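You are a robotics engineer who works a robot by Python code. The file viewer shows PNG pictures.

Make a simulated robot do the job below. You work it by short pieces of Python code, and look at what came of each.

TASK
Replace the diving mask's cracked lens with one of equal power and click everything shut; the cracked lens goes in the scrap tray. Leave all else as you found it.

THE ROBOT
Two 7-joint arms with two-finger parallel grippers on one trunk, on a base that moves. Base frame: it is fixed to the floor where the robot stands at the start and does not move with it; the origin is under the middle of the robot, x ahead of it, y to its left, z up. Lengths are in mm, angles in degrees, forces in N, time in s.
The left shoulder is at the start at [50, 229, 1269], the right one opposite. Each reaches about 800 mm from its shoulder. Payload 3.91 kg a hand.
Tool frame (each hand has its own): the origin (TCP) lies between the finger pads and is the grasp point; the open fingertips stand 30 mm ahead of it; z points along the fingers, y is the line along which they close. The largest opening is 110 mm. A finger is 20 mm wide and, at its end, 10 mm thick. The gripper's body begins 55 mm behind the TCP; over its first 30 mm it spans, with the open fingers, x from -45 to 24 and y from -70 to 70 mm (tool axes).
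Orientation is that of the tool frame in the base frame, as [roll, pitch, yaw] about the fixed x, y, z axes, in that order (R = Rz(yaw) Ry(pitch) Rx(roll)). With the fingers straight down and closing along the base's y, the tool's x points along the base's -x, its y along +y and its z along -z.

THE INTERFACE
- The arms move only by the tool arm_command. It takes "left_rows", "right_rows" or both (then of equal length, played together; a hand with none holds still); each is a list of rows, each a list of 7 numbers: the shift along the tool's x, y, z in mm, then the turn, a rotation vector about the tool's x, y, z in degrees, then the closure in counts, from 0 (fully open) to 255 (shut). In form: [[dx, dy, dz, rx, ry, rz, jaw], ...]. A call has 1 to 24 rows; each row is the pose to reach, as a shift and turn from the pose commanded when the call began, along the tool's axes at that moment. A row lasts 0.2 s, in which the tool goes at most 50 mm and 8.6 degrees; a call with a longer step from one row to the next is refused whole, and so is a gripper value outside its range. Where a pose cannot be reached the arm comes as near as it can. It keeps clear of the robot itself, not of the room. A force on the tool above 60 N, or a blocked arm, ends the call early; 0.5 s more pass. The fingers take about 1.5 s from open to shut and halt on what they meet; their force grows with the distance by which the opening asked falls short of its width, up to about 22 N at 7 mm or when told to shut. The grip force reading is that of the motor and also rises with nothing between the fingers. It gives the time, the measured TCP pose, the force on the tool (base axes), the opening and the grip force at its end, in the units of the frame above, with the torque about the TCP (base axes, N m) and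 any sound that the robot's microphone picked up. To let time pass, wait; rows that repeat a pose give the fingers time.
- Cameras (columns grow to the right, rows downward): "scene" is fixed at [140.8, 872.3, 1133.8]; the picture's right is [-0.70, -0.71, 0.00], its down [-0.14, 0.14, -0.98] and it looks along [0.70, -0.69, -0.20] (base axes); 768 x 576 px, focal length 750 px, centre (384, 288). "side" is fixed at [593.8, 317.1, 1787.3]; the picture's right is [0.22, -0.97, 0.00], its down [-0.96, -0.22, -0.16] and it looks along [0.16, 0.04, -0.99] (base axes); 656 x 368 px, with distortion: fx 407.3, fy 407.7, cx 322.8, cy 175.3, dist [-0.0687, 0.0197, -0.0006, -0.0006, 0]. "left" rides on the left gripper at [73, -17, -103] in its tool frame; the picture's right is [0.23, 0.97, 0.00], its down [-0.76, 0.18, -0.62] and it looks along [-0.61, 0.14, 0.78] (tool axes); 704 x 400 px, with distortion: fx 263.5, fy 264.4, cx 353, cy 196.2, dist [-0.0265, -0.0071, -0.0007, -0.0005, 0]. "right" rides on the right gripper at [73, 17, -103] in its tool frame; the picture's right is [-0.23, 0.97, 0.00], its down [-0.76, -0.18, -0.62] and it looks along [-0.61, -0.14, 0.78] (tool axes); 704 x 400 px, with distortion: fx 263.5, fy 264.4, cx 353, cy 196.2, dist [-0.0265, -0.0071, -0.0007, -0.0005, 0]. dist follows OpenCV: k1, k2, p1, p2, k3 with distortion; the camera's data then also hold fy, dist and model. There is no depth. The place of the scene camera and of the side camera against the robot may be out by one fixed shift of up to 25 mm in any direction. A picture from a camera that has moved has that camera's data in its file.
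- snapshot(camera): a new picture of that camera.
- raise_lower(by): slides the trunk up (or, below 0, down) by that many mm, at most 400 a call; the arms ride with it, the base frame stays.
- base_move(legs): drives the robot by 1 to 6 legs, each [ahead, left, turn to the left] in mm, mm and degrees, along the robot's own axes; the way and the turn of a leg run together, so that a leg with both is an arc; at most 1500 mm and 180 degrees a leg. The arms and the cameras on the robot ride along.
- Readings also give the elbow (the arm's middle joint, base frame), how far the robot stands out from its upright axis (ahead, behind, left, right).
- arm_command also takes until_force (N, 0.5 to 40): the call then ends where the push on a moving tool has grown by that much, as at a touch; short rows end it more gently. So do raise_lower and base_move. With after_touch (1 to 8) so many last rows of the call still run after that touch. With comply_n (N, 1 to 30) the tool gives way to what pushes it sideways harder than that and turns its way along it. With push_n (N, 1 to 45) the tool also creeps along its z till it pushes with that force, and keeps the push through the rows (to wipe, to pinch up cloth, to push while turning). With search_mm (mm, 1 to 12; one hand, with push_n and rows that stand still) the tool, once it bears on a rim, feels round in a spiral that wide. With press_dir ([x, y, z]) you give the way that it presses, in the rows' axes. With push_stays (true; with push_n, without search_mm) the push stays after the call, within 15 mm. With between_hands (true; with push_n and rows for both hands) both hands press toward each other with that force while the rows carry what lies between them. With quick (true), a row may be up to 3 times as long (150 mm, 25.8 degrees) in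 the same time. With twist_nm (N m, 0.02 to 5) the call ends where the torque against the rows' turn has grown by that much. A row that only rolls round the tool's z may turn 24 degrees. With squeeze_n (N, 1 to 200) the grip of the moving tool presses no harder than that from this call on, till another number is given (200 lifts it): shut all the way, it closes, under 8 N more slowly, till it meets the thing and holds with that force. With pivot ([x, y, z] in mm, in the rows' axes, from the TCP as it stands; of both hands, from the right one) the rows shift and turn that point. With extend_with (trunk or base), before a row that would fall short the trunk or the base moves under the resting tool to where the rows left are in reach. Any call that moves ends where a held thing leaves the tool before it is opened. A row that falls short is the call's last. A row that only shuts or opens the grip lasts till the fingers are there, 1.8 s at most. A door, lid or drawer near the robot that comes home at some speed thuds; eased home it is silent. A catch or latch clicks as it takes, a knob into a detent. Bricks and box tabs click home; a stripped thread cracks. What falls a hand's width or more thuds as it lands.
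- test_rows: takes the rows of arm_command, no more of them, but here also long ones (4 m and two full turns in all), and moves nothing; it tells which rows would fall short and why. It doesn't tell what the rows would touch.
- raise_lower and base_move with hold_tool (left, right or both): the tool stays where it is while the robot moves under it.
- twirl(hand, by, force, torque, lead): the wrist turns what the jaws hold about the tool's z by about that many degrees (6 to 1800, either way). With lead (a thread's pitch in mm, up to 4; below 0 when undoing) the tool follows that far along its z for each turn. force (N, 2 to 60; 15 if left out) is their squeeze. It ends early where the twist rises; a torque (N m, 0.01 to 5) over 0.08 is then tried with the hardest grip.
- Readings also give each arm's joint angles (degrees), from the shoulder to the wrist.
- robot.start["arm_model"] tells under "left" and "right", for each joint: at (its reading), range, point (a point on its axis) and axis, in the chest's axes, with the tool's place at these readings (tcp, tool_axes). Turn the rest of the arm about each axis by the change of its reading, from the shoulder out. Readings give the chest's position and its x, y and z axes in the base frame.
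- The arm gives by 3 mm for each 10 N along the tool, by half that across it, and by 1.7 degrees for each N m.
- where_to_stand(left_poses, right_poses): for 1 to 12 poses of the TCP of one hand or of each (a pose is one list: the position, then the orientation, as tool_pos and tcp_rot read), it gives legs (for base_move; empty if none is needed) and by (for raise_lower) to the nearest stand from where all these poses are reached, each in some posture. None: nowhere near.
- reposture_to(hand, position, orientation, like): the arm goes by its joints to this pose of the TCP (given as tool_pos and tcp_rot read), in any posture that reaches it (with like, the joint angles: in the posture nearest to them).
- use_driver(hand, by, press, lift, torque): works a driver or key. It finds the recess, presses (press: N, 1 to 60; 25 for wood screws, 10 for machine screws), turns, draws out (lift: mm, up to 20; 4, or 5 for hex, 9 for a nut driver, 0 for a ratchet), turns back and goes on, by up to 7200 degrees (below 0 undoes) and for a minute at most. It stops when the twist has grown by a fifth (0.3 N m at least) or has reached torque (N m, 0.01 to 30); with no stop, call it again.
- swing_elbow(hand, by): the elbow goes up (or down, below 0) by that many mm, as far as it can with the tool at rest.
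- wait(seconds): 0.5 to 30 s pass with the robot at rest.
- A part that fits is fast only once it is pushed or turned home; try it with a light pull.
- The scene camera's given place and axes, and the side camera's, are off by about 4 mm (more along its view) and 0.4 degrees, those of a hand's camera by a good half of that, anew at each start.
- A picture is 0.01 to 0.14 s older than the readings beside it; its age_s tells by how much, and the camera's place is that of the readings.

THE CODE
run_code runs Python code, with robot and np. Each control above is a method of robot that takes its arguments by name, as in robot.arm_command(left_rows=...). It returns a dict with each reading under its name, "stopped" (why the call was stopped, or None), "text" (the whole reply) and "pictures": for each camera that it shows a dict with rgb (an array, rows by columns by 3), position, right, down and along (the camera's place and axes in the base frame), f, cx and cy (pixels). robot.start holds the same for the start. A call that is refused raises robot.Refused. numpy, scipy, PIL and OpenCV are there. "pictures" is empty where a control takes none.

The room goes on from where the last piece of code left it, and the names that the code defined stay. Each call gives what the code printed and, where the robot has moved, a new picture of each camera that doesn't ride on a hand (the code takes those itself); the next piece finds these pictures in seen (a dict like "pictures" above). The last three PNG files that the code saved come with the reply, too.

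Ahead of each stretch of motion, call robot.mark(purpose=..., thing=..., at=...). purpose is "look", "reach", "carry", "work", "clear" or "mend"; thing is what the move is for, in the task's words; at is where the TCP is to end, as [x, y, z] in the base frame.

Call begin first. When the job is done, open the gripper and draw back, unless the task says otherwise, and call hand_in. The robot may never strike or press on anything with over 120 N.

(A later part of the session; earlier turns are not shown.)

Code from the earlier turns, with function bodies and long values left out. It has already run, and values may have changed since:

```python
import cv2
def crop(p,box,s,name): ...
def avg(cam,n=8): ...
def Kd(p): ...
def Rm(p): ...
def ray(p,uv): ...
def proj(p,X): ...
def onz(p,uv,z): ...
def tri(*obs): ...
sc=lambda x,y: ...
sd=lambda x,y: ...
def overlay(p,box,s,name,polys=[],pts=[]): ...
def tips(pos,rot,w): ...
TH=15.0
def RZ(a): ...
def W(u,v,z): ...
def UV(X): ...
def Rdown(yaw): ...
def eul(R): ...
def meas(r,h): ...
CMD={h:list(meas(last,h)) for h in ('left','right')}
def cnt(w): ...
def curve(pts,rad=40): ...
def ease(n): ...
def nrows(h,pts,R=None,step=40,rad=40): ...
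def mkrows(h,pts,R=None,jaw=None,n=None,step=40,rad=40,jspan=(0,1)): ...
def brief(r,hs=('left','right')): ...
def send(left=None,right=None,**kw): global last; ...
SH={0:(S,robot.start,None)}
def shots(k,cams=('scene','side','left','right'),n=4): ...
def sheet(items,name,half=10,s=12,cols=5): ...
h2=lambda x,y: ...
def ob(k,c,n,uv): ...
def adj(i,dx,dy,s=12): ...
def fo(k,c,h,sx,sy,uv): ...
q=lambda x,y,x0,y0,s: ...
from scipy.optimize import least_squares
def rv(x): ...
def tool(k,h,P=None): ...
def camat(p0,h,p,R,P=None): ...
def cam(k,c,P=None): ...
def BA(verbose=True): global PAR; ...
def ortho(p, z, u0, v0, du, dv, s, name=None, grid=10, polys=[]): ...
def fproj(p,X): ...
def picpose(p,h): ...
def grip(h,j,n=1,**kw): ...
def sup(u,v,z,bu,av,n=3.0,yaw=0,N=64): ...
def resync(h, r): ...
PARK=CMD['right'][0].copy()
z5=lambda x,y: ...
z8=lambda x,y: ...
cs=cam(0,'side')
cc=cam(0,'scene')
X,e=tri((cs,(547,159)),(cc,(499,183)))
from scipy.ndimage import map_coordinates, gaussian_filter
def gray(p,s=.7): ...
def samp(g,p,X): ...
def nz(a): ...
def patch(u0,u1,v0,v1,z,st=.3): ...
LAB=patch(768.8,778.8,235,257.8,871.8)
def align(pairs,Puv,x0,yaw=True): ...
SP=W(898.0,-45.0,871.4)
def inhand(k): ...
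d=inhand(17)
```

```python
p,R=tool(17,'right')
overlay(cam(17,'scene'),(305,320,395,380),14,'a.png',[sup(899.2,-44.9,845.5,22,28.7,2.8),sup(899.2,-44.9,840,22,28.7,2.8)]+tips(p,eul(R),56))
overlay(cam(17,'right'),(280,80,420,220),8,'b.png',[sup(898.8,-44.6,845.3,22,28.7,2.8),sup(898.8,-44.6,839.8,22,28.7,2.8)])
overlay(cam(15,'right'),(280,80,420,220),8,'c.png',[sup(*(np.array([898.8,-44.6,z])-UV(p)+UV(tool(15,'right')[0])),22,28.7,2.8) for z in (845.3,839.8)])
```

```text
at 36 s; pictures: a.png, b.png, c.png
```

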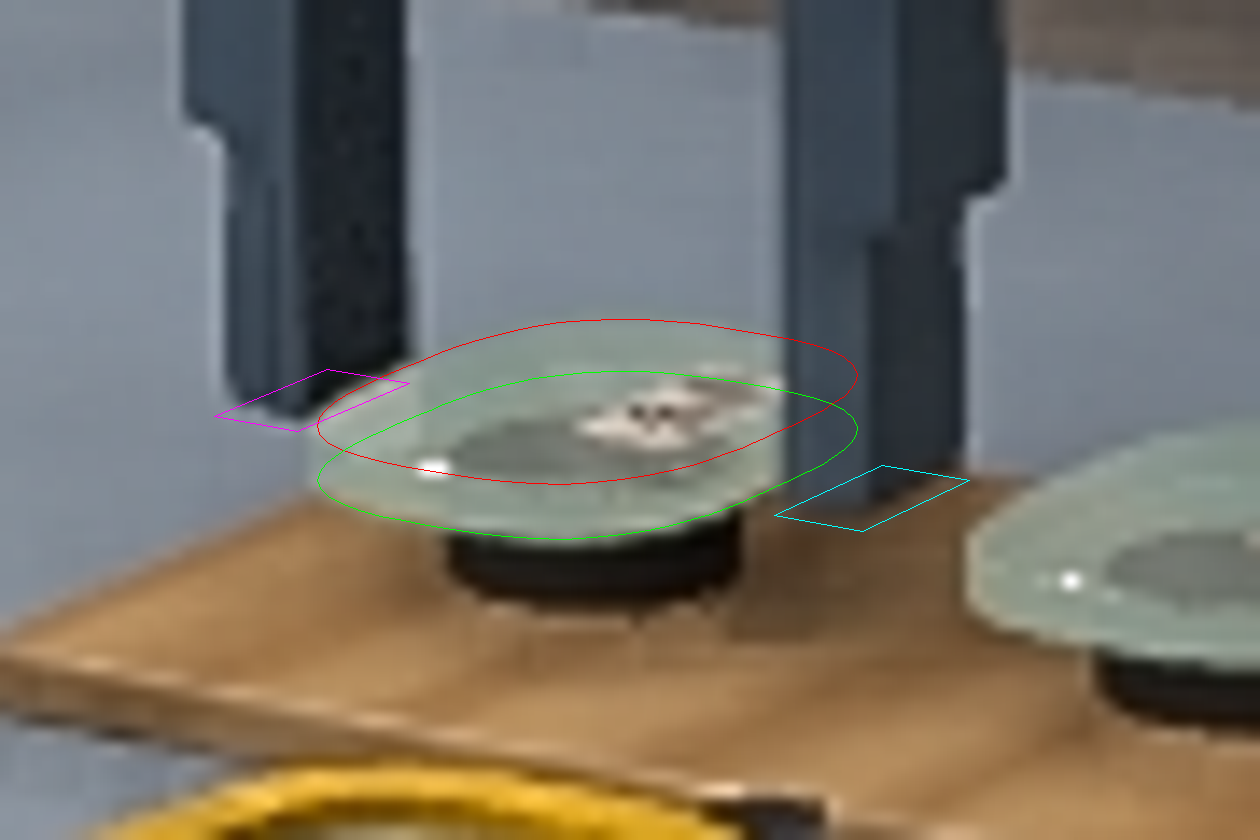

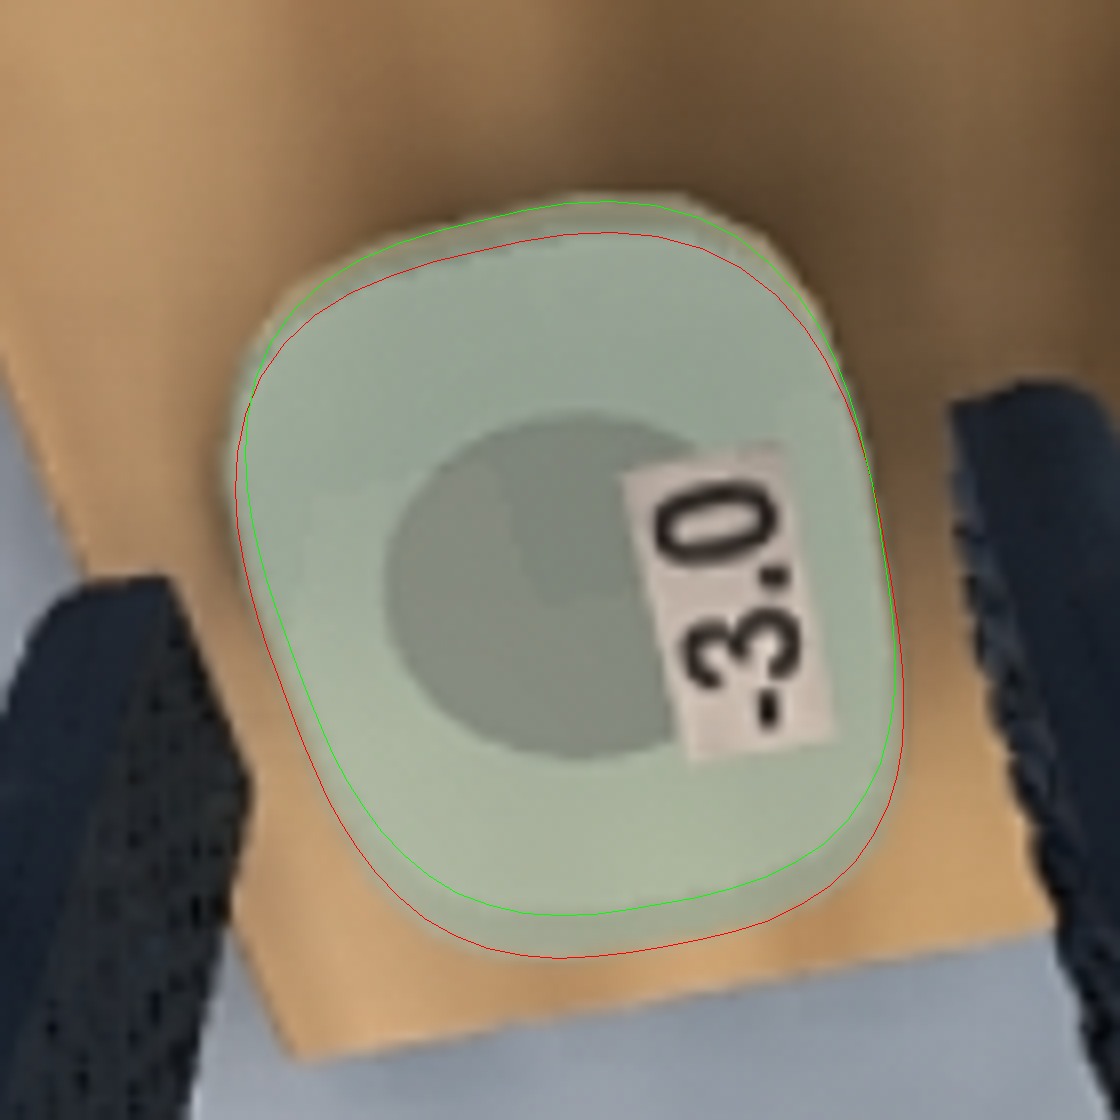

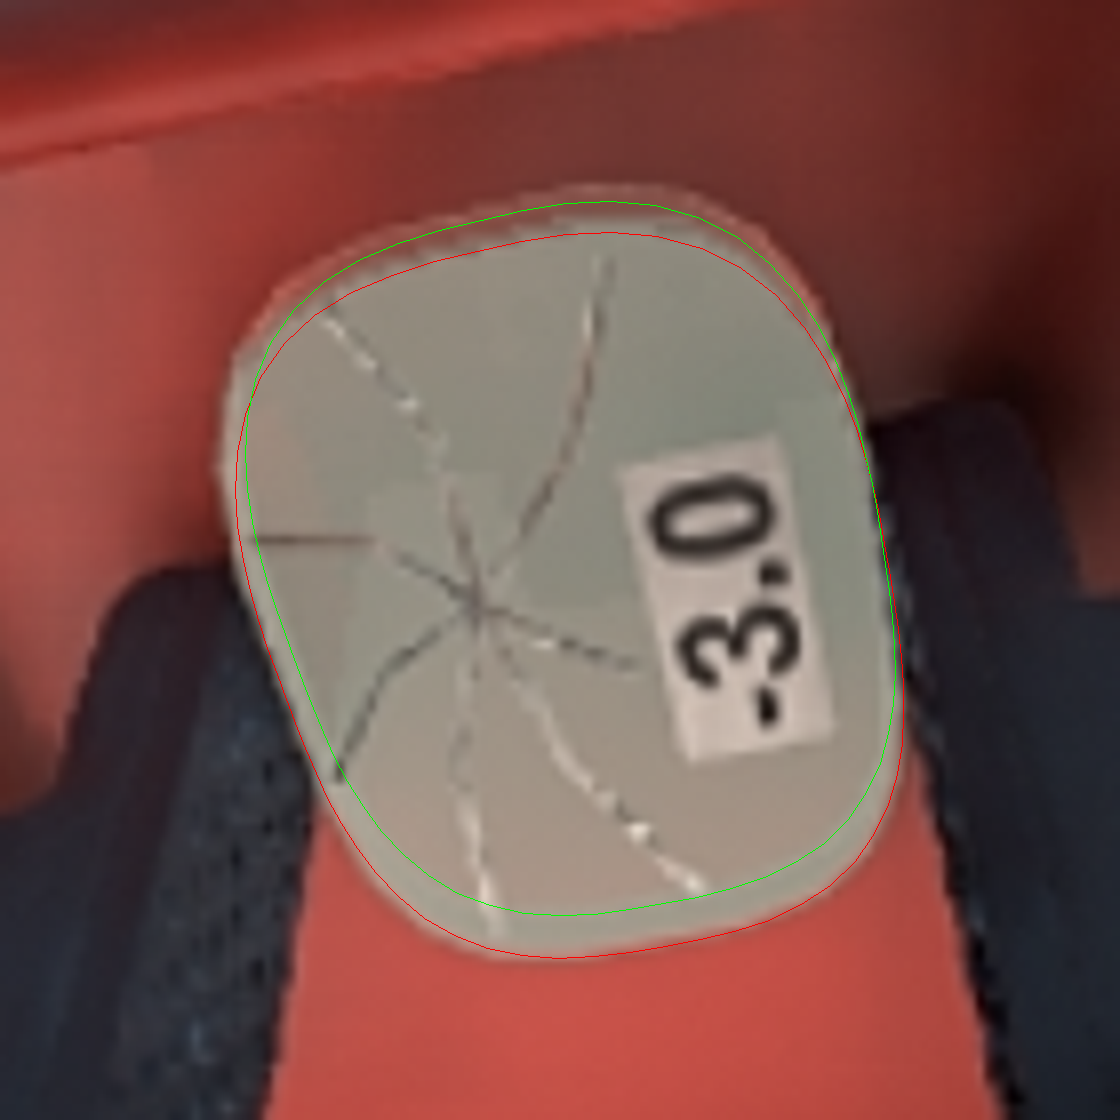

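```python
r=grip('right',255,squeeze_n=10)
S18=shots(18,('scene','right')); d=inhand(18)
if 42<r['right_grip_width']<45 and np.abs(d).max()<2:
    HOV=W(784.3,246.4,904)
    robot.mark(purpose='carry',thing="new -3.0 lens into the mask",at=list(map(float,HOV-[0,0,6])))
    r=send(right=[[0,0,-4,0,0,0,255]]+mkrows('right',[W(898,-43,890),W(850,110,928),W(784.3,246.4,930),HOV],rad=35,step=34))
    S19=shots(19,n=6); inhand(19)
    print(UV(picpose(S19['right'],'right')[0]))
    crop(S19['scene'],(225,340,385,460),8,'a.png');crop(S19['right'],(250,40,460,240),5,'b.png');crop(S19['left'],(0,0,220,130),6,'c.png')
```

```text
right meas [899.09 -44.62 870.5 ] cmd [898.  -45.  871.4] rot [180.0, 0.1, -75.0] F [0.27 0.24 0.7 ] M [-0.01, 0.02, -0.03] w 43.1 gf 8.7
   None ["right joints allow a turn about the tool's z of: [290.0, -120.0]", 'trunk travel left (down, up): [-489.0, 14.0]', 'chest position: [350.4, 343.6, 1268.4]']
lens in hand vs reference [ 0.05  1.41 -0.84] -0.21 0.992
right meas [785.73 246.33 903.7 ] cmd [784.3 246.4 904. ] rot [180.0, 0.1, -75.0] F [0.08 0.29 0.3 ] M [0.0, -0.01, 0.01] w 43.1 gf 8.4
   None ["right joints allow a turn about the tool's z of: [210.0, -170.0]", 'trunk travel left (down, up): [-489.0, 14.0]', 'chest position: [350.5, 343.6, 1267.9]']
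lens in hand vs reference [ 0.02  1.35 -0.72] -0.28 0.994
[784.45 246.92 901.51]
at 40 s; pictures: scene, side, a.png, b.png, c.png
```

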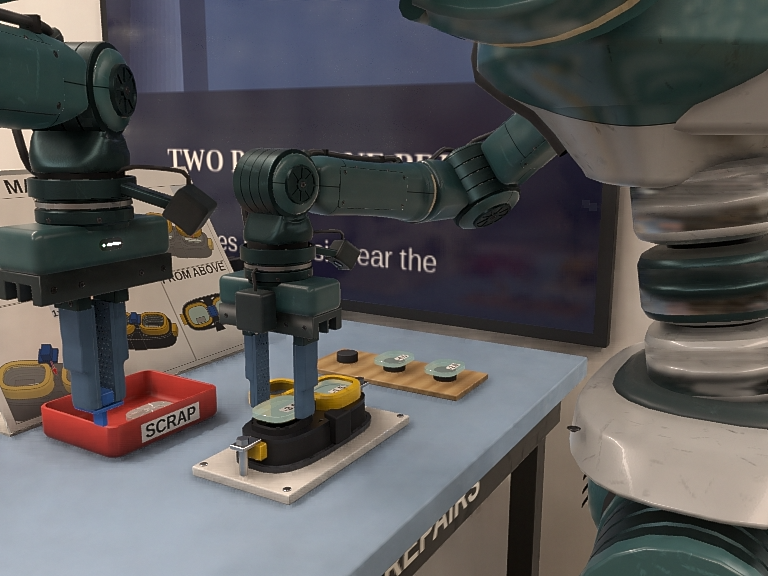

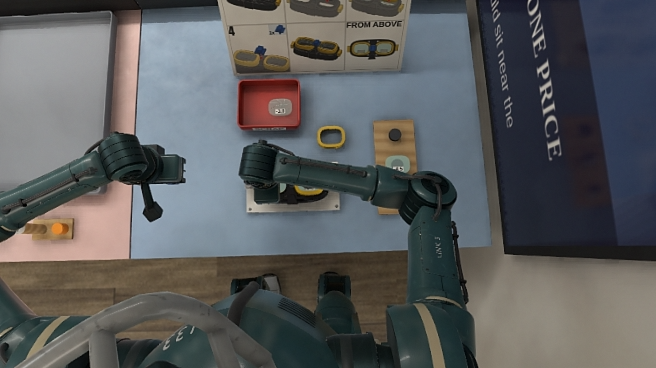

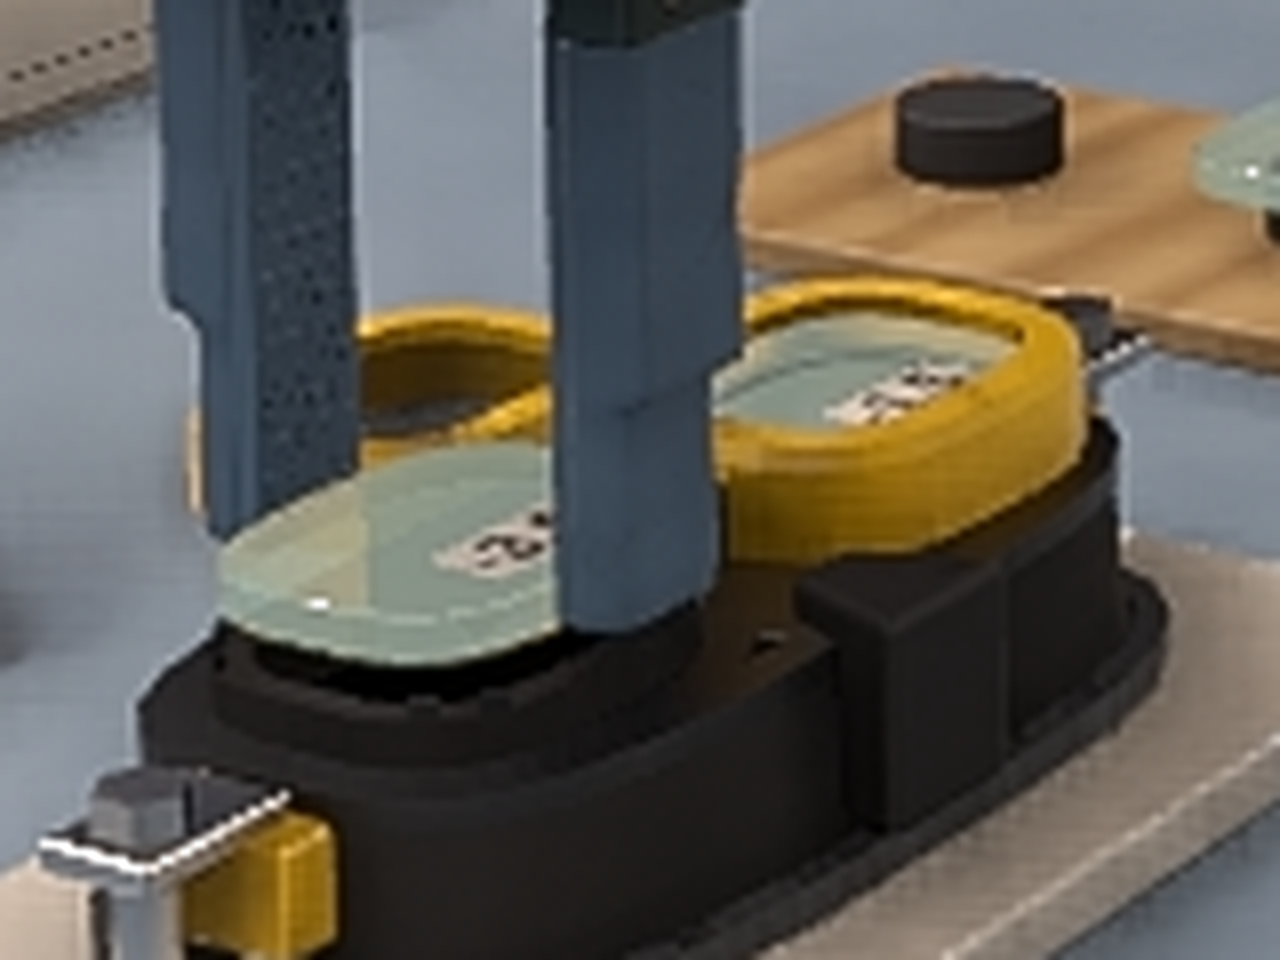

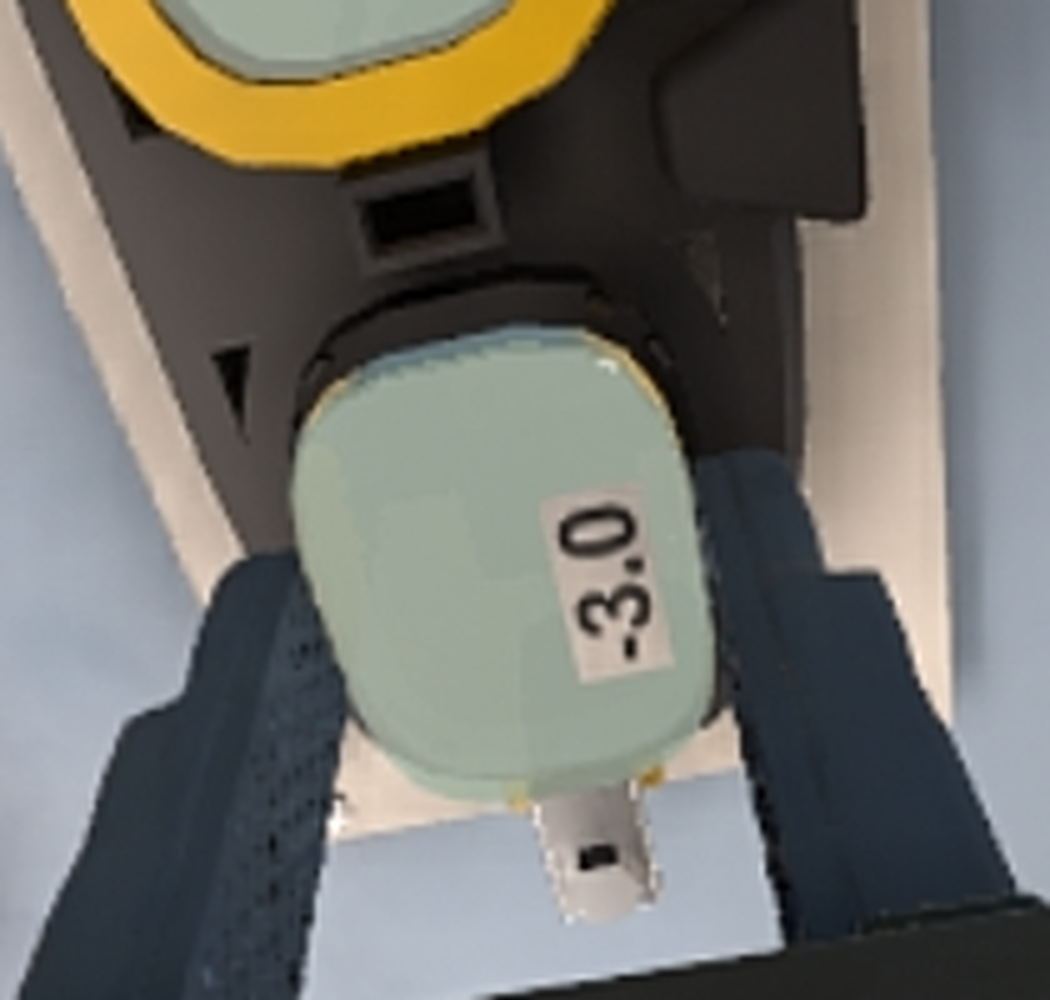

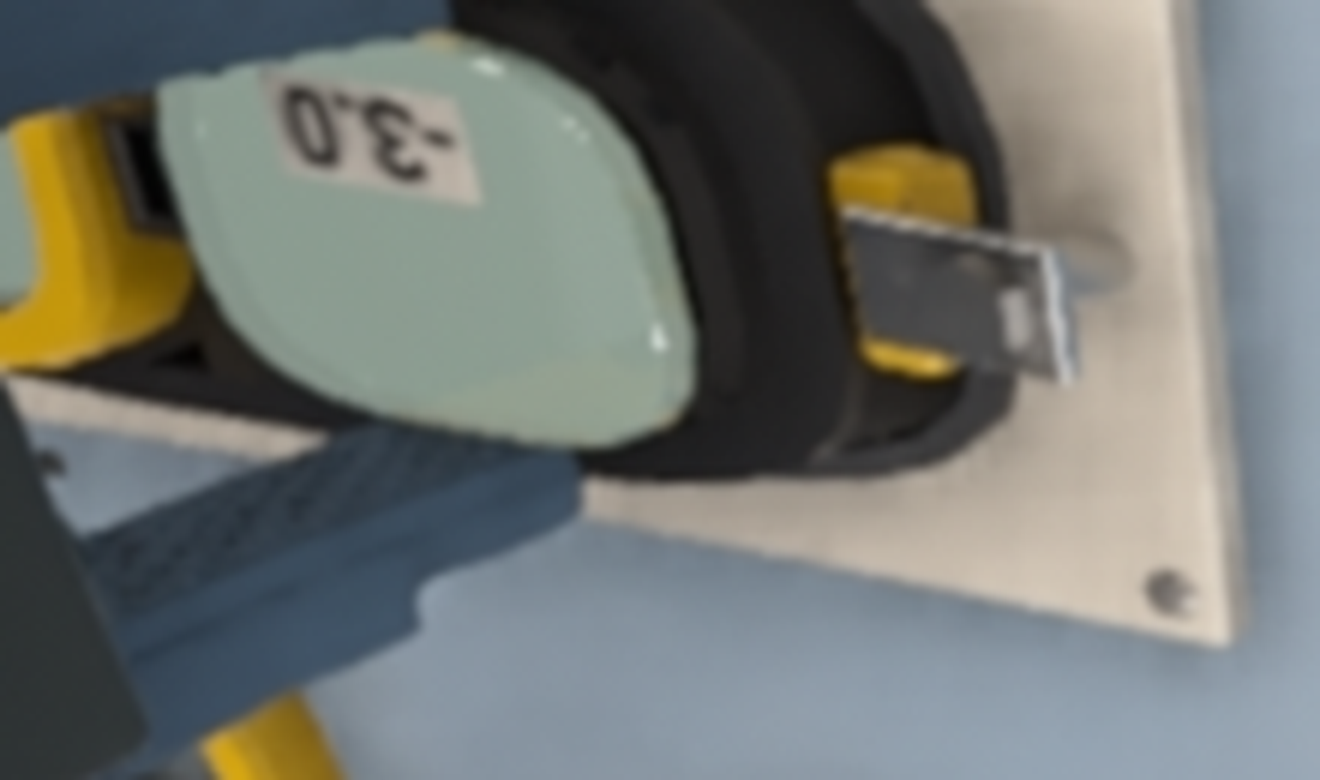

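```python
def same(kref,k,c):
    a=cam(kref,c); b=dict(a); b['rgb']=SH[k][0][c]['rgb']; return a,b
def multi(items,x0):
    # items: (ref cam, new cam, points in uv); one common shift
    T=[(nz(samp(gray(a),a,P_@RZ(TH).T)),gray(b),b,P_) for a,b,P_ in items]
    def parts(x): return [(nz(samp(g,b,(P_+x)@RZ(TH).T))-t)/np.sqrt(len(t)) for t,g,b,P_ in T]
    res=lambda x:np.concatenate(parts(x))
    s=least_squares(res,np.array(x0,float),jac=lambda x:np.stack([(res(x+.1*e)-res(x-.1*e))/.2 for e in np.eye(3)],1))
    return s.x,[round(1-float((e**2).sum())/2,3) for e in parts(s.x)]
def shift2d(k0,k1,c,box):
    x0,y0,x1,y1=box; a=gray(SH[k0][0][c])[y0:y1,x0:x1].astype(np.float32); b=gray(SH[k1][0][c]).astype(np.float32)
    M=np.array([[1,0,x0],[0,1,y0]],np.float32); cc_,M=cv2.findTransformECC(a,b,M,cv2.MOTION_TRANSLATION,(3,100,1e-6),None,1); return M[:,2]-[x0,y0],round(cc_,3)
print('left cam drift px',shift2d(14,19,'left',(180,85,215,115)),shift2d(10,14,'left',(180,85,215,115)))
LABs=patch(771,781,250,260,871.8)
print('left+scene',multi([(*same(14,19,'left'),LAB),(*same(14,19,'scene'),LABs)],[0,.5,6]))
print('old lens moved by grip',multi([(*same(10,14,'left'),LAB),(*same(10,14,'scene'),LABs)],[0,0,0]))
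STAT=[patch(772,800,186,200,874.5,.4),patch(775,793,200,211,872,.3),patch(806,818,215,230,858,.3),patch(735,750,205,222,862,.4),patch(825,842,311,318,828.5,.4),patch(720,732,190,250,828.5,.5),patch(832,845,190,250,828.5,.5)]
x,nc=multi([(*same(14,19,'right'),P_) for P_ in STAT],[0,.5,-6.5]); print('hand vs reference',-x,nc,'lens',-x+inhand(19))
```

```text
left cam drift px (array([ 0.09, -0.01]), 0.999) (array([ 0.04, -0.04]), 0.999)
left+scene (array([0.23, 0.49, 6.55]), [0.997, 0.891])
old lens moved by grip (array([ 0.11,  0.03, -0.22]), [0.944, 0.428])
lens in hand vs reference [ 0.02  1.35 -0.72] -0.28 0.994
hand vs reference [ 0.25 -0.7   6.7 ] [0.993, 0.986, 0.989, 0.997, 0.975, 0.97, 0.962] lens [0.27 0.65 5.98]
at 40 s; pictures: none, as the robot has not moved
```

```python
r=send(right=[[.55,.3,z,0,0,0,255] for z in (1.6,2.8,3.7,4.5,5.2,5.9,6.6,7.3,8,8.7)],until_force=3)
S20=shots(20,('scene','left','right'),n=6)
print(UV(picpose(S20['right'],'right')[0]))
print('left+scene',multi([(*same(14,20,'left'),LAB),(*same(14,20,'scene'),LABs)],[0,0,0.5]))
x,nc=multi([(*same(14,20,'right'),P_) for P_ in STAT],[0,1,-1]); print('hand vs reference',-x,nc,'lens',-x+inhand(20))
crop(S20['scene'],(225,340,385,460),8,'a.png');crop(S20['right'],(250,40,460,240),5,'b.png');crop(S20['left'],(0,0,220,130),6,'c.png')
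```

```text
right meas [785.58 247.3  896.8 ] cmd [784.   245.85 895.3 ] rot [180.0, 0.1, -75.0] F [-0.68  0.18 -0.3 ] M [-0.04, 0.01, -0.02] w 43.1 gf 8.4
   stopped in row 10 (right hand): the force on the tool changed by as much as was asked; the commanded pose now lies on the row's line, as far along as the tool got ["right joints allow a turn about the tool's z of: [190.0, -170.0]", 'trunk travel left (down, up): [-488.0, 15.0]', 'chest position: [350.4, 343.6, 1267.9]', "stopped in row 10 (right hand): the force on the tool changed by as much as was asked; the commanded pose now lies on the row's line, as far along as the tool got"]
[784.88 247.1  895.45]
left+scene (array([0.17, 0.04, 0.02]), [0.996, 0.975])
lens in hand vs reference [ 0.03  1.37 -0.77] -0.27 0.995
hand vs reference [ 0.08 -1.01  0.38] [0.994, 0.986, 0.995, 0.998, 0.99, 0.993, 0.985] lens [ 0.11  0.36 -0.39]
at 43 s; pictures: scene, side, a.png, b.png, c.png
```

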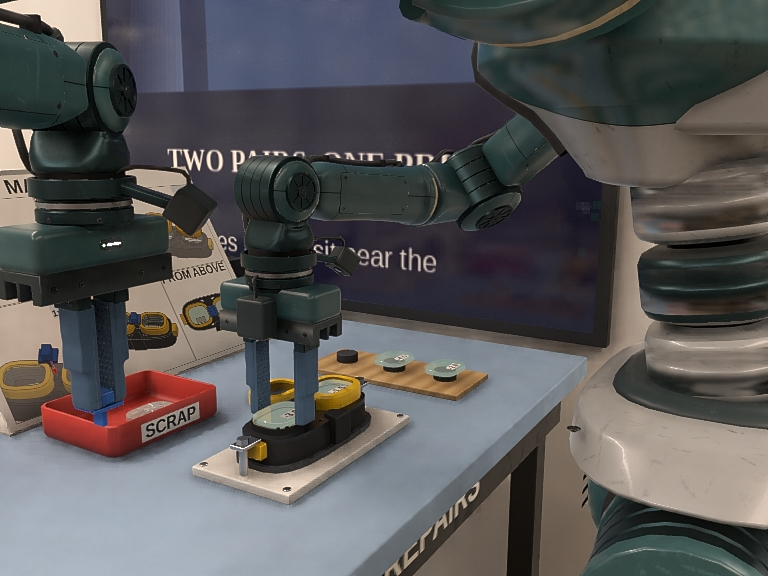

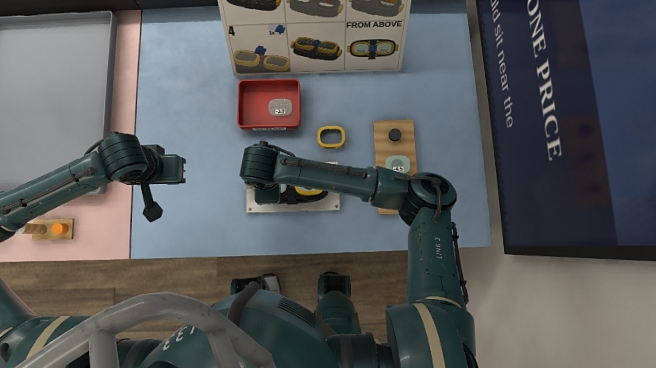

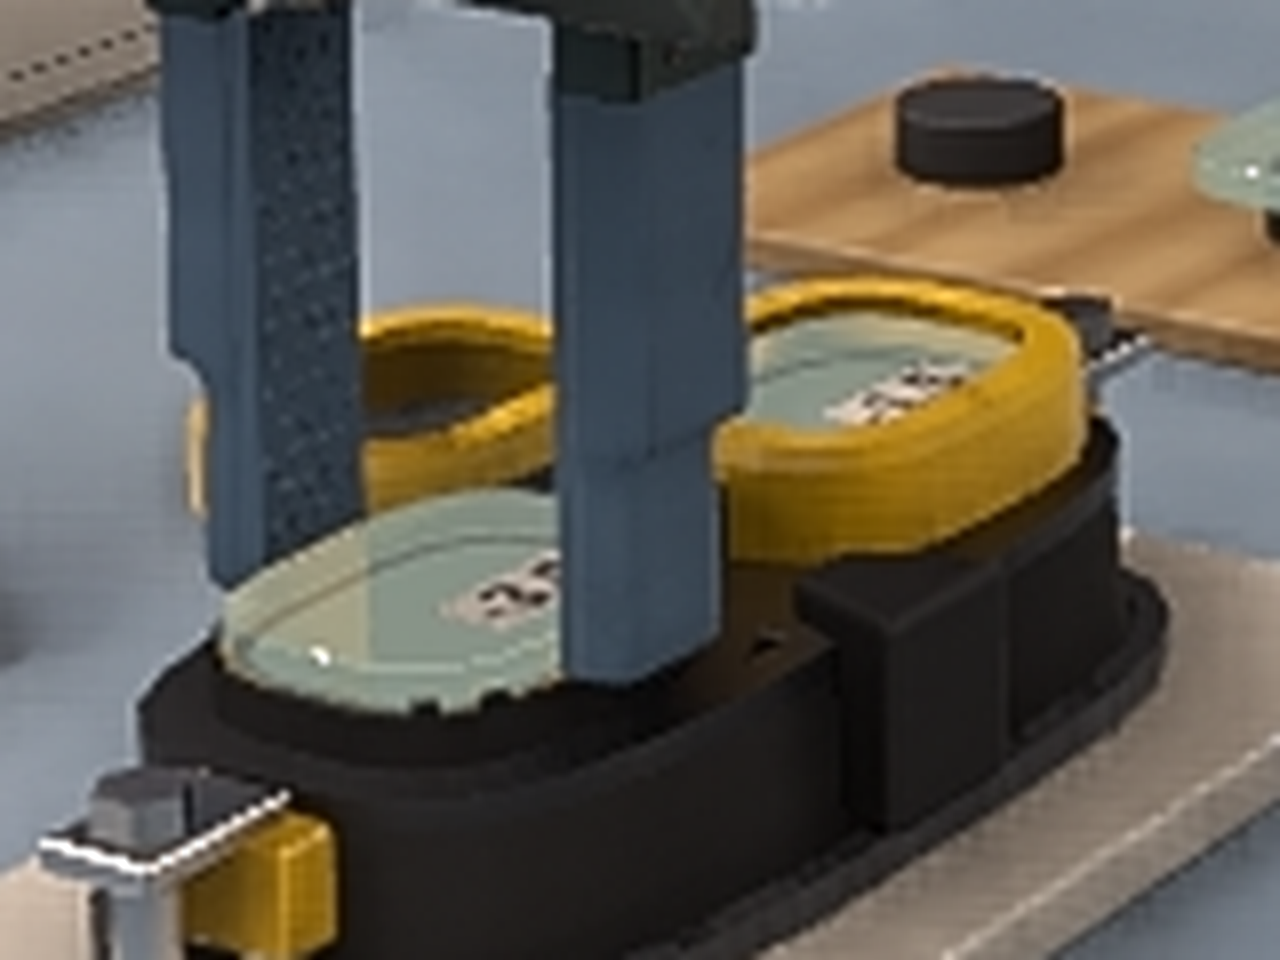

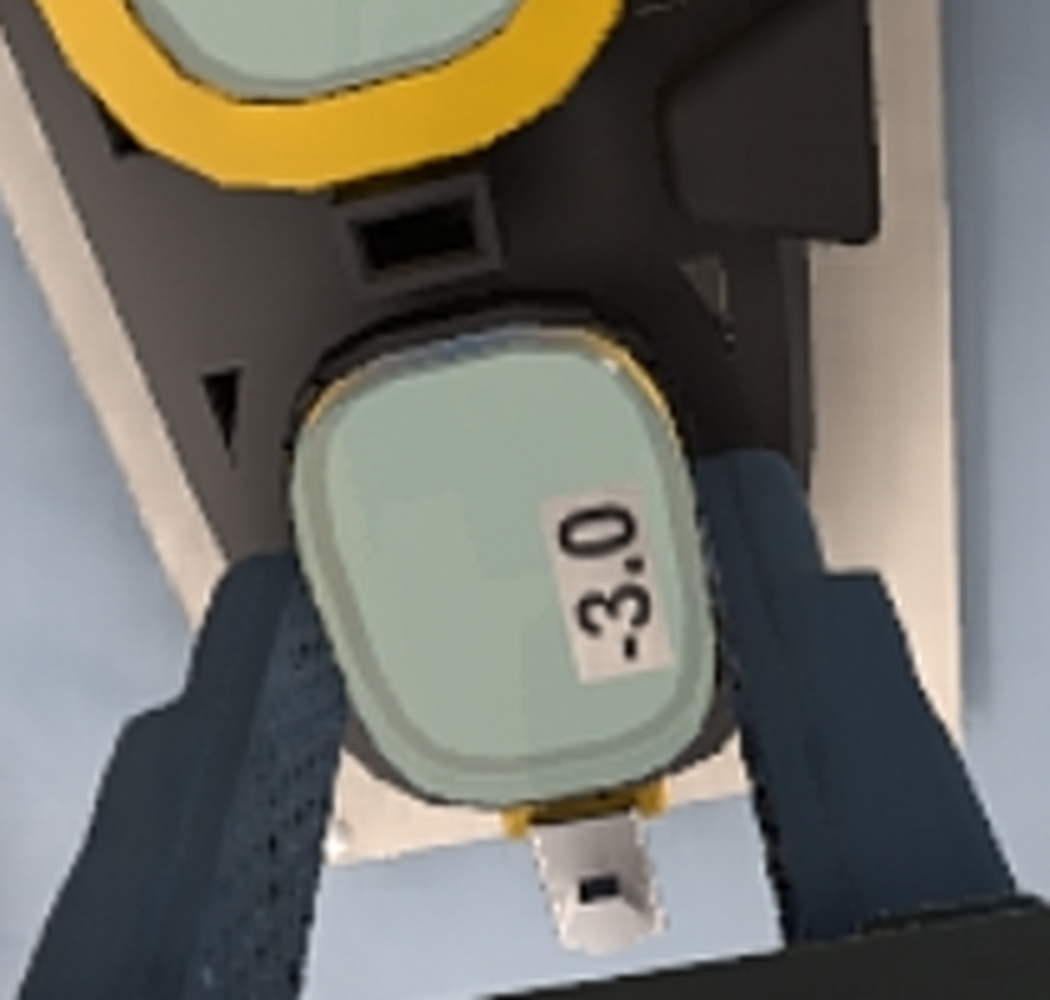

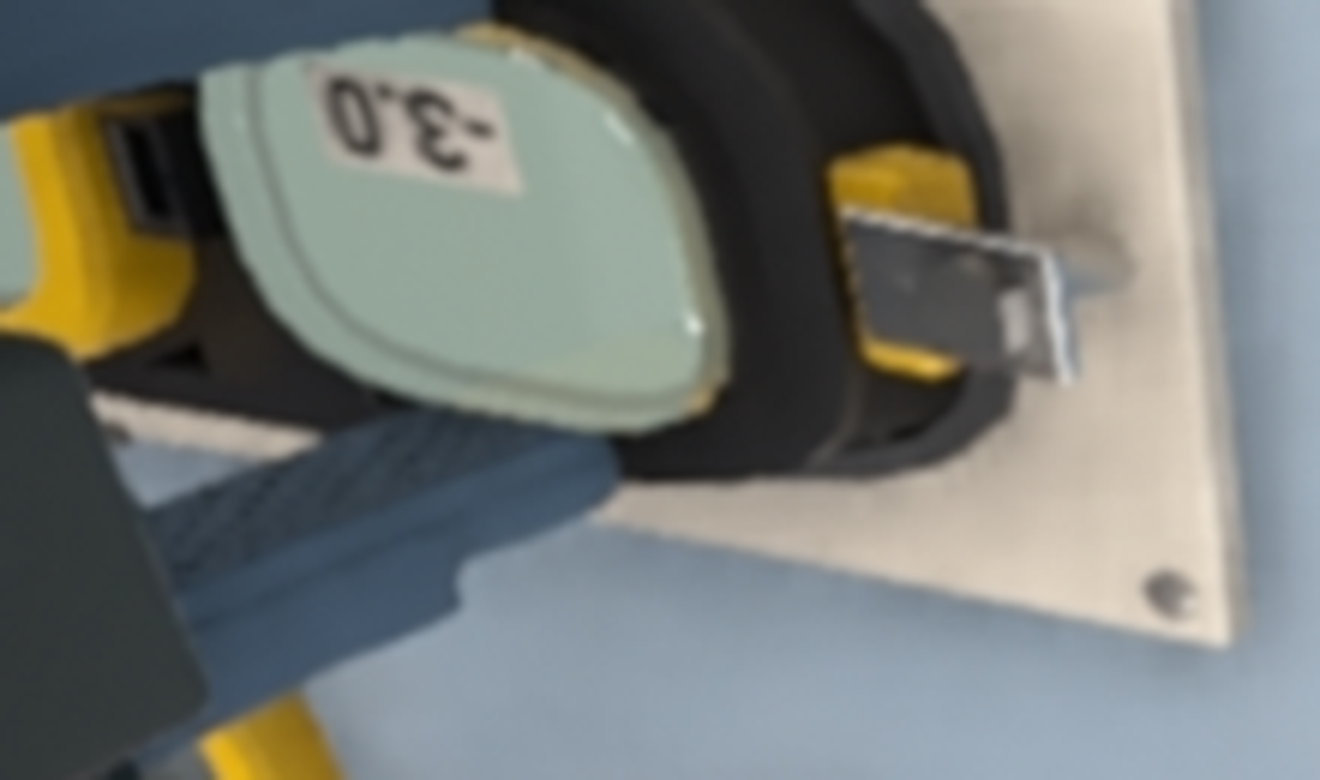

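```python
CMD['right'][0][2]=897.6
robot.mark(purpose='clear',thing="new -3.0 lens in the mask",at=list(map(float,CMD['right'][0])))
r=grip('right',cnt(53))
robot.mark(purpose='reach',thing="yellow ring",at=list(map(float,PARK)))
r=send(right=mkrows('right',[W(784,245.9,930),W(900,110,915),PARK],jaw=cnt(66),rad=32,step=36),squeeze_n=200)
S21=shots(21,n=6)
print('lens',multi([(*same(10,21,'left'),LAB),(*same(10,21,'scene'),LAB)],[0,0,0]))
RP=np.concatenate([UV(sup(784.4,246.7,874.5,27-i,33-i,N=200)) for i in np.arange(-1.5,9,.4)])
def yel(p):
    a=p['rgb'].astype(float); y=(a[...,0]-a[...,2])/(a[...,0]+a[...,2]+15); p=dict(p); p['rgb']=np.repeat((np.clip((y-.2)/.4,0,1)*255)[...,None],3,2).astype(np.uint8); return p
def ringinhand(k):
    a,b=same(8,k,'right'); d,y,nc=align([(yel(a),yel(b))],RP,np.zeros(3)); print('ring in hand vs reference',d,round(y,2),round(nc,3)); return d
for k in (9,10,11,21): ringinhand(k)
crop(S21['scene'],(225,340,385,460),8,'a.png');crop(S21['right'],(250,40,460,240),5,'b.png');crop(S21['left'],(0,0,220,130),6,'c.png')
```

```text
right meas [785.67 247.28 896.8 ] cmd [784.   245.85 897.6 ] rot [180.0, 0.1, -75.0] F [ 0.02 -0.32 -0.2 ] M [0.0, 0.01, 0.03] w 53.1 gf 0.1
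   None ["right joints allow a turn about the tool's z of: [190.0, -170.0]", 'trunk travel left (down, up): [-488.0, 15.0]', 'chest position: [350.4, 343.6, 1267.9]']
right meas [900.14 111.94 849.7 ] cmd [900.   110.   851.12] rot [180.0, 0.1, -75.0] F [-0.75  0.3   0.5 ] M [0.01, 0.03, 0.0] w 66.0 gf 0.1
   None ["right joints allow a turn about the tool's z of: [250.0, -140.0]", 'trunk travel left (down, up): [-488.0, 15.0]', 'chest position: [350.3, 343.6, 1268.0]']
lens (array([0.07, 0.13, 0.02]), [0.999, 0.985])
ring in hand vs reference [ 0.07  0.39 -0.75] 0.35 0.961
ring in hand vs reference [ 0.07  0.78 -1.04] 0.44 0.966
ring in hand vs reference [ 0.08  0.84 -1.15] 0.7 0.949
ring in hand vs reference [-0.37  0.02 -0.89] 0.94 0.946
at 46 s; pictures: scene, side, a.png, b.png, c.png
```

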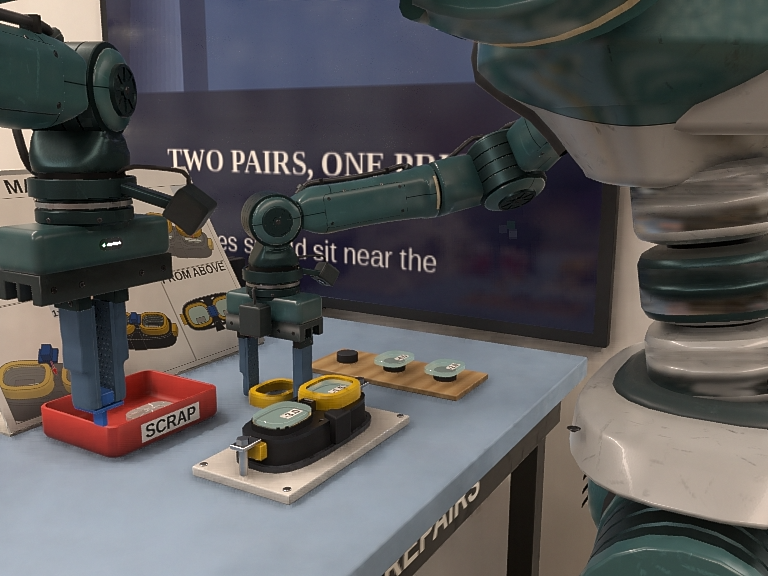

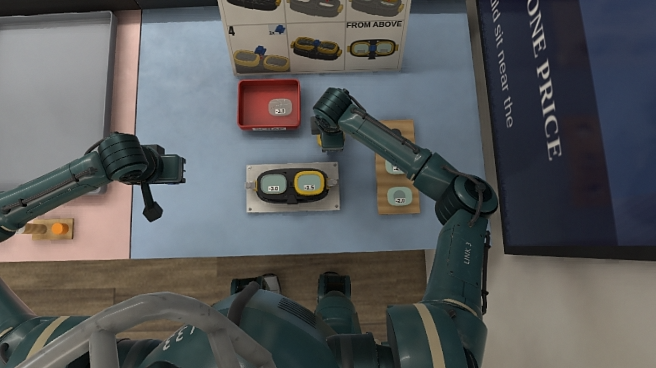

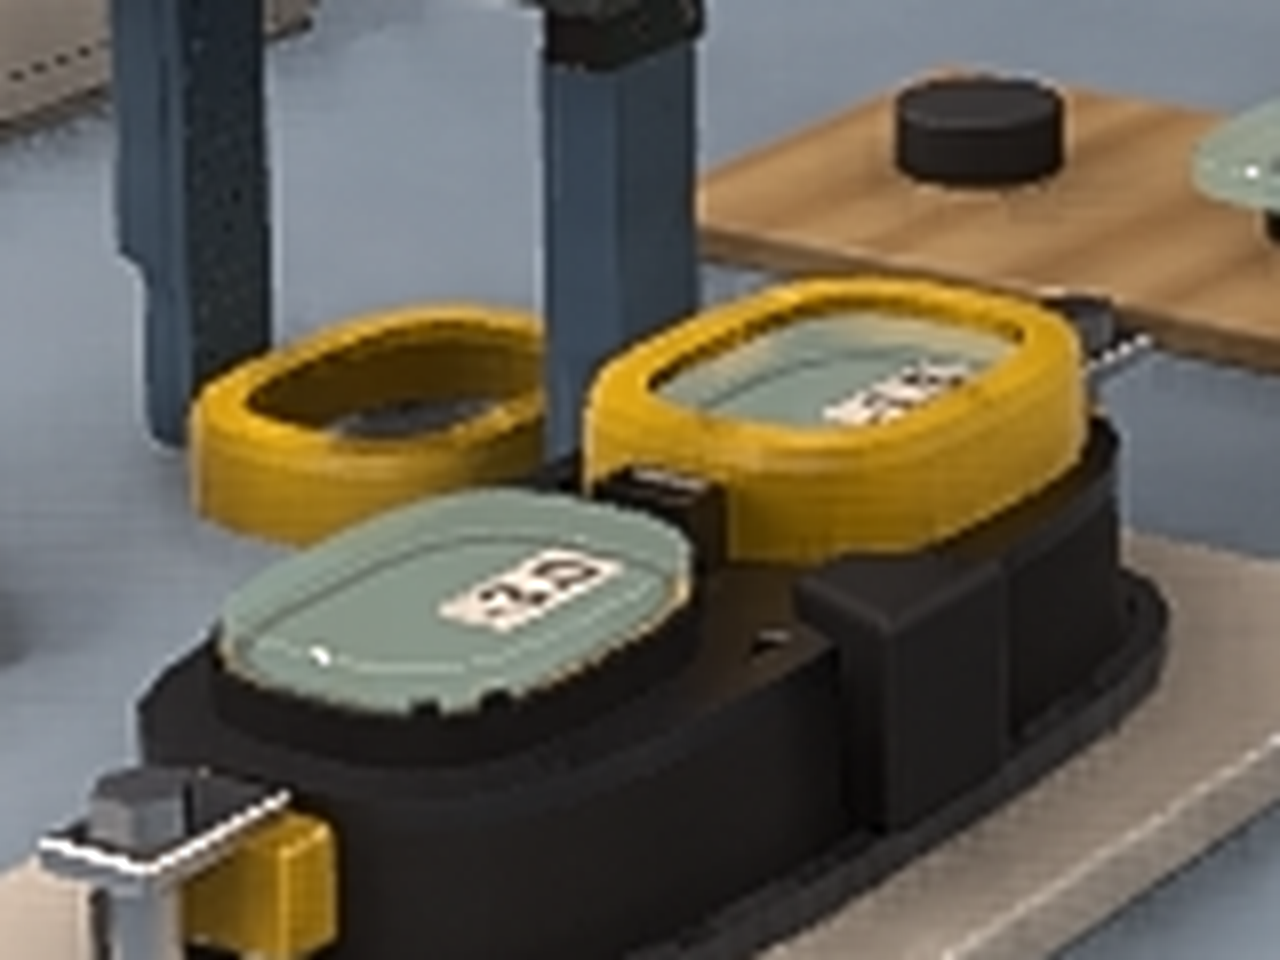

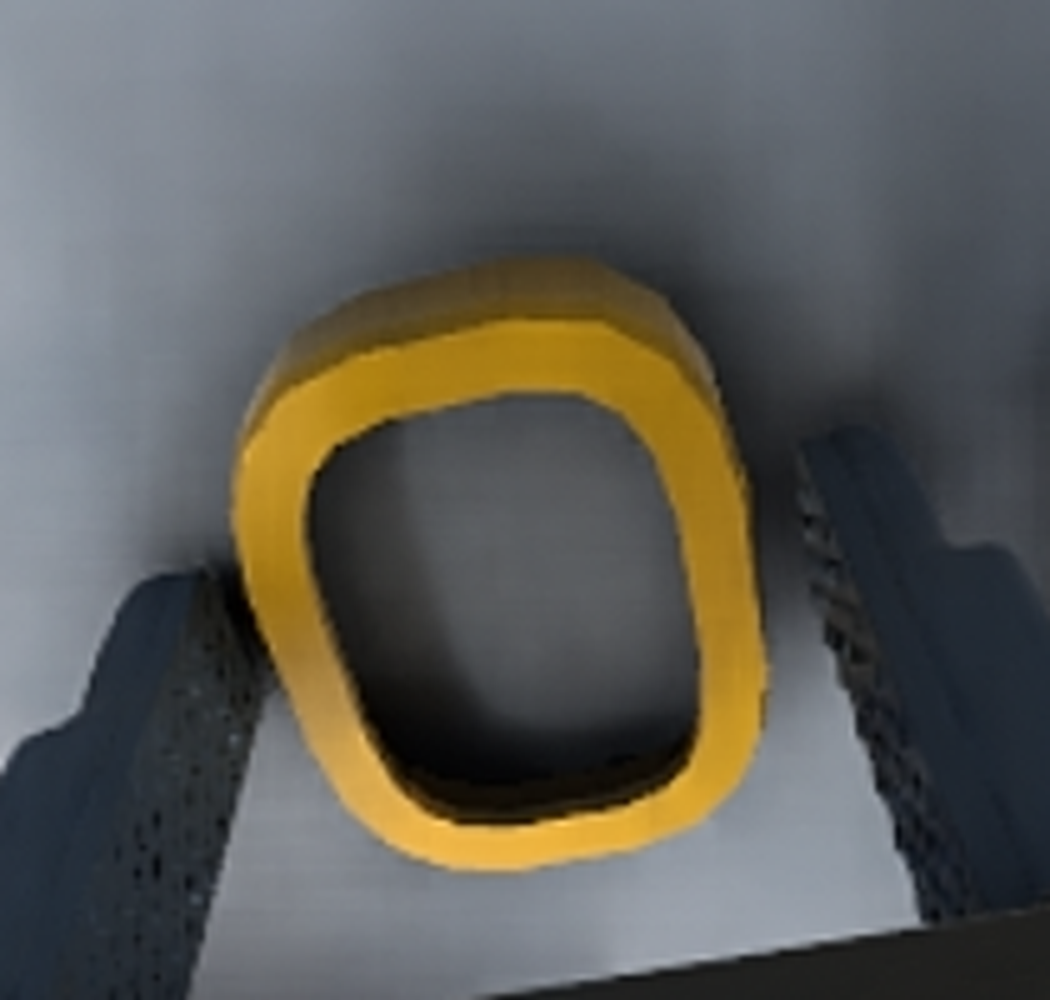

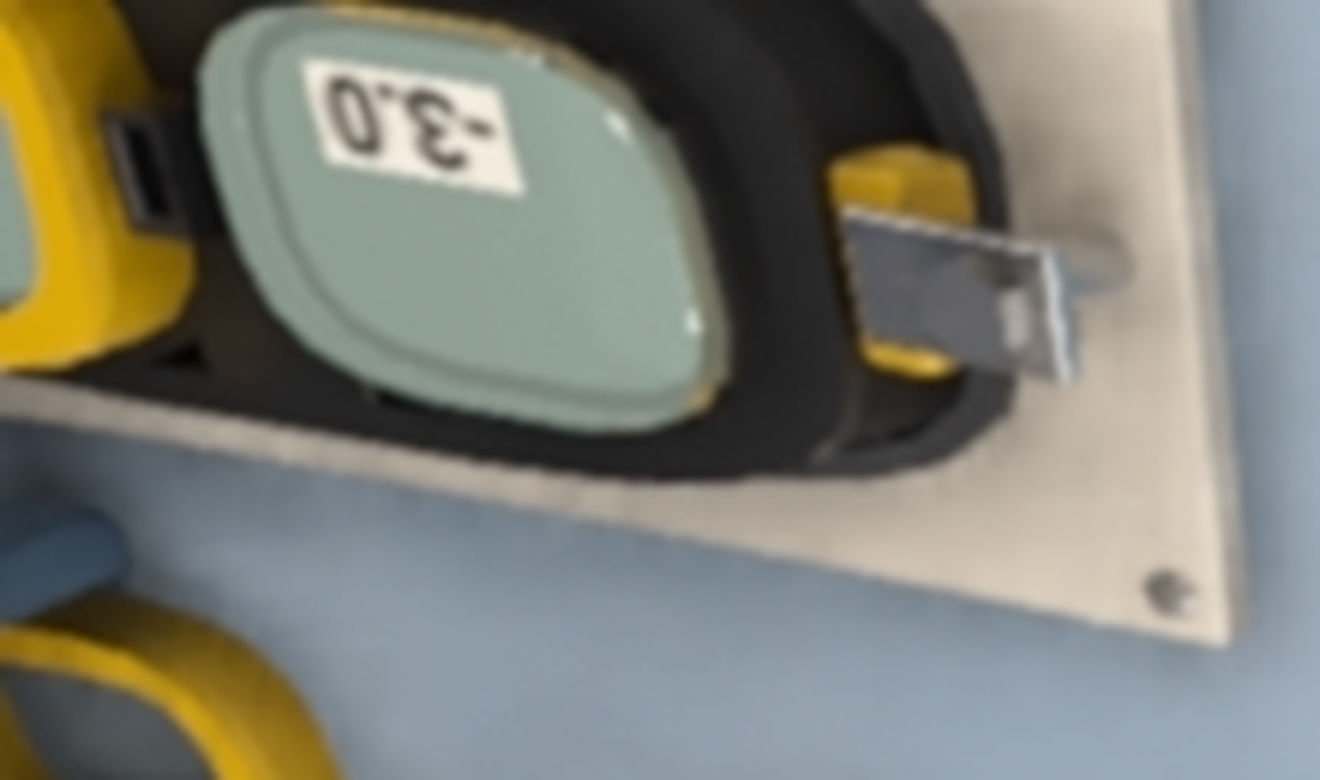

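```python
r=grip('right',255)
S22=shots(22,('scene','right'))
if 51.5<r['right_grip_width']<54.5:
    HOV=W(783.9,247.2,908.5)
    robot.mark(purpose='carry',thing="yellow ring back over the new lens",at=list(map(float,HOV)))
    r=send(right=mkrows('right',[W(900,110,922),W(783.9,247.2,935),HOV],rad=32,step=36))
    S23=shots(23,n=6)
    print(UV(picpose(S23['right'],'right')[0]))
    x,nc=multi([(*same(8,23,'right'),P_) for P_ in STAT],[0,-.5,-17.3]); print('hand vs reference',-x,nc)
    for k0,k1 in [(10,22),(9,23),(8,23)]:
        a,b=same(8,k1,'right');a=same(8,k0,'right')[1]; print(k0,k1,align([(yel(a),yel(b))],RP,np.zeros(3)))
    crop(S23['scene'],(225,340,385,460),8,'a.png');crop(S23['right'],(250,40,460,240),5,'b.png');crop(S23['left'],(0,0,220,130),6,'c.png')
```

```text
right meas [900.01 111.46 849.7 ] cmd [900.   110.   851.12] rot [180.0, 0.1, -74.9] F [-0.38 -1.04  1.6 ] M [-0.07, 0.07, -0.02] w 53.1 gf 21.4
   None ["right joints allow a turn about the tool's z of: [250.0, -140.0]", 'trunk travel left (down, up): [-488.0, 15.0]', 'chest position: [350.2, 343.6, 1267.9]']
right meas [784.94 247.27 906.3 ] cmd [783.9 247.2 908.5] rot [180.0, 0.1, -74.9] F [ 0.07  1.02 -0.1 ] M [-0.01, -0.02, 0.0] w 53.1 gf 22.4
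   None ["right joints allow a turn about the tool's z of: [210.0, -170.0]", 'trunk travel left (down, up): [-488.0, 15.0]', 'chest position: [350.4, 343.5, 1268.8]']
[784.42 247.77 906.08]
hand vs reference [ 0.1   0.17 14.88] [0.981, 0.904, 0.906, 0.995, 0.632, 0.962, 0.954]
10 22 (array([-0.01,  0.51,  0.81]), np.float64(0.14933462112818646), np.float64(0.9921400620773732))
9 23 (array([-0.05,  0.38,  0.91]), np.float64(0.050861912188966664), np.float64(0.9921398731572891))
8 23 (array([0.02, 0.77, 0.13]), np.float64(0.46814080083955145), np.float64(0.9586825023719299))
at 49 s; pictures: scene, side, a.png, b.png, c.png
```

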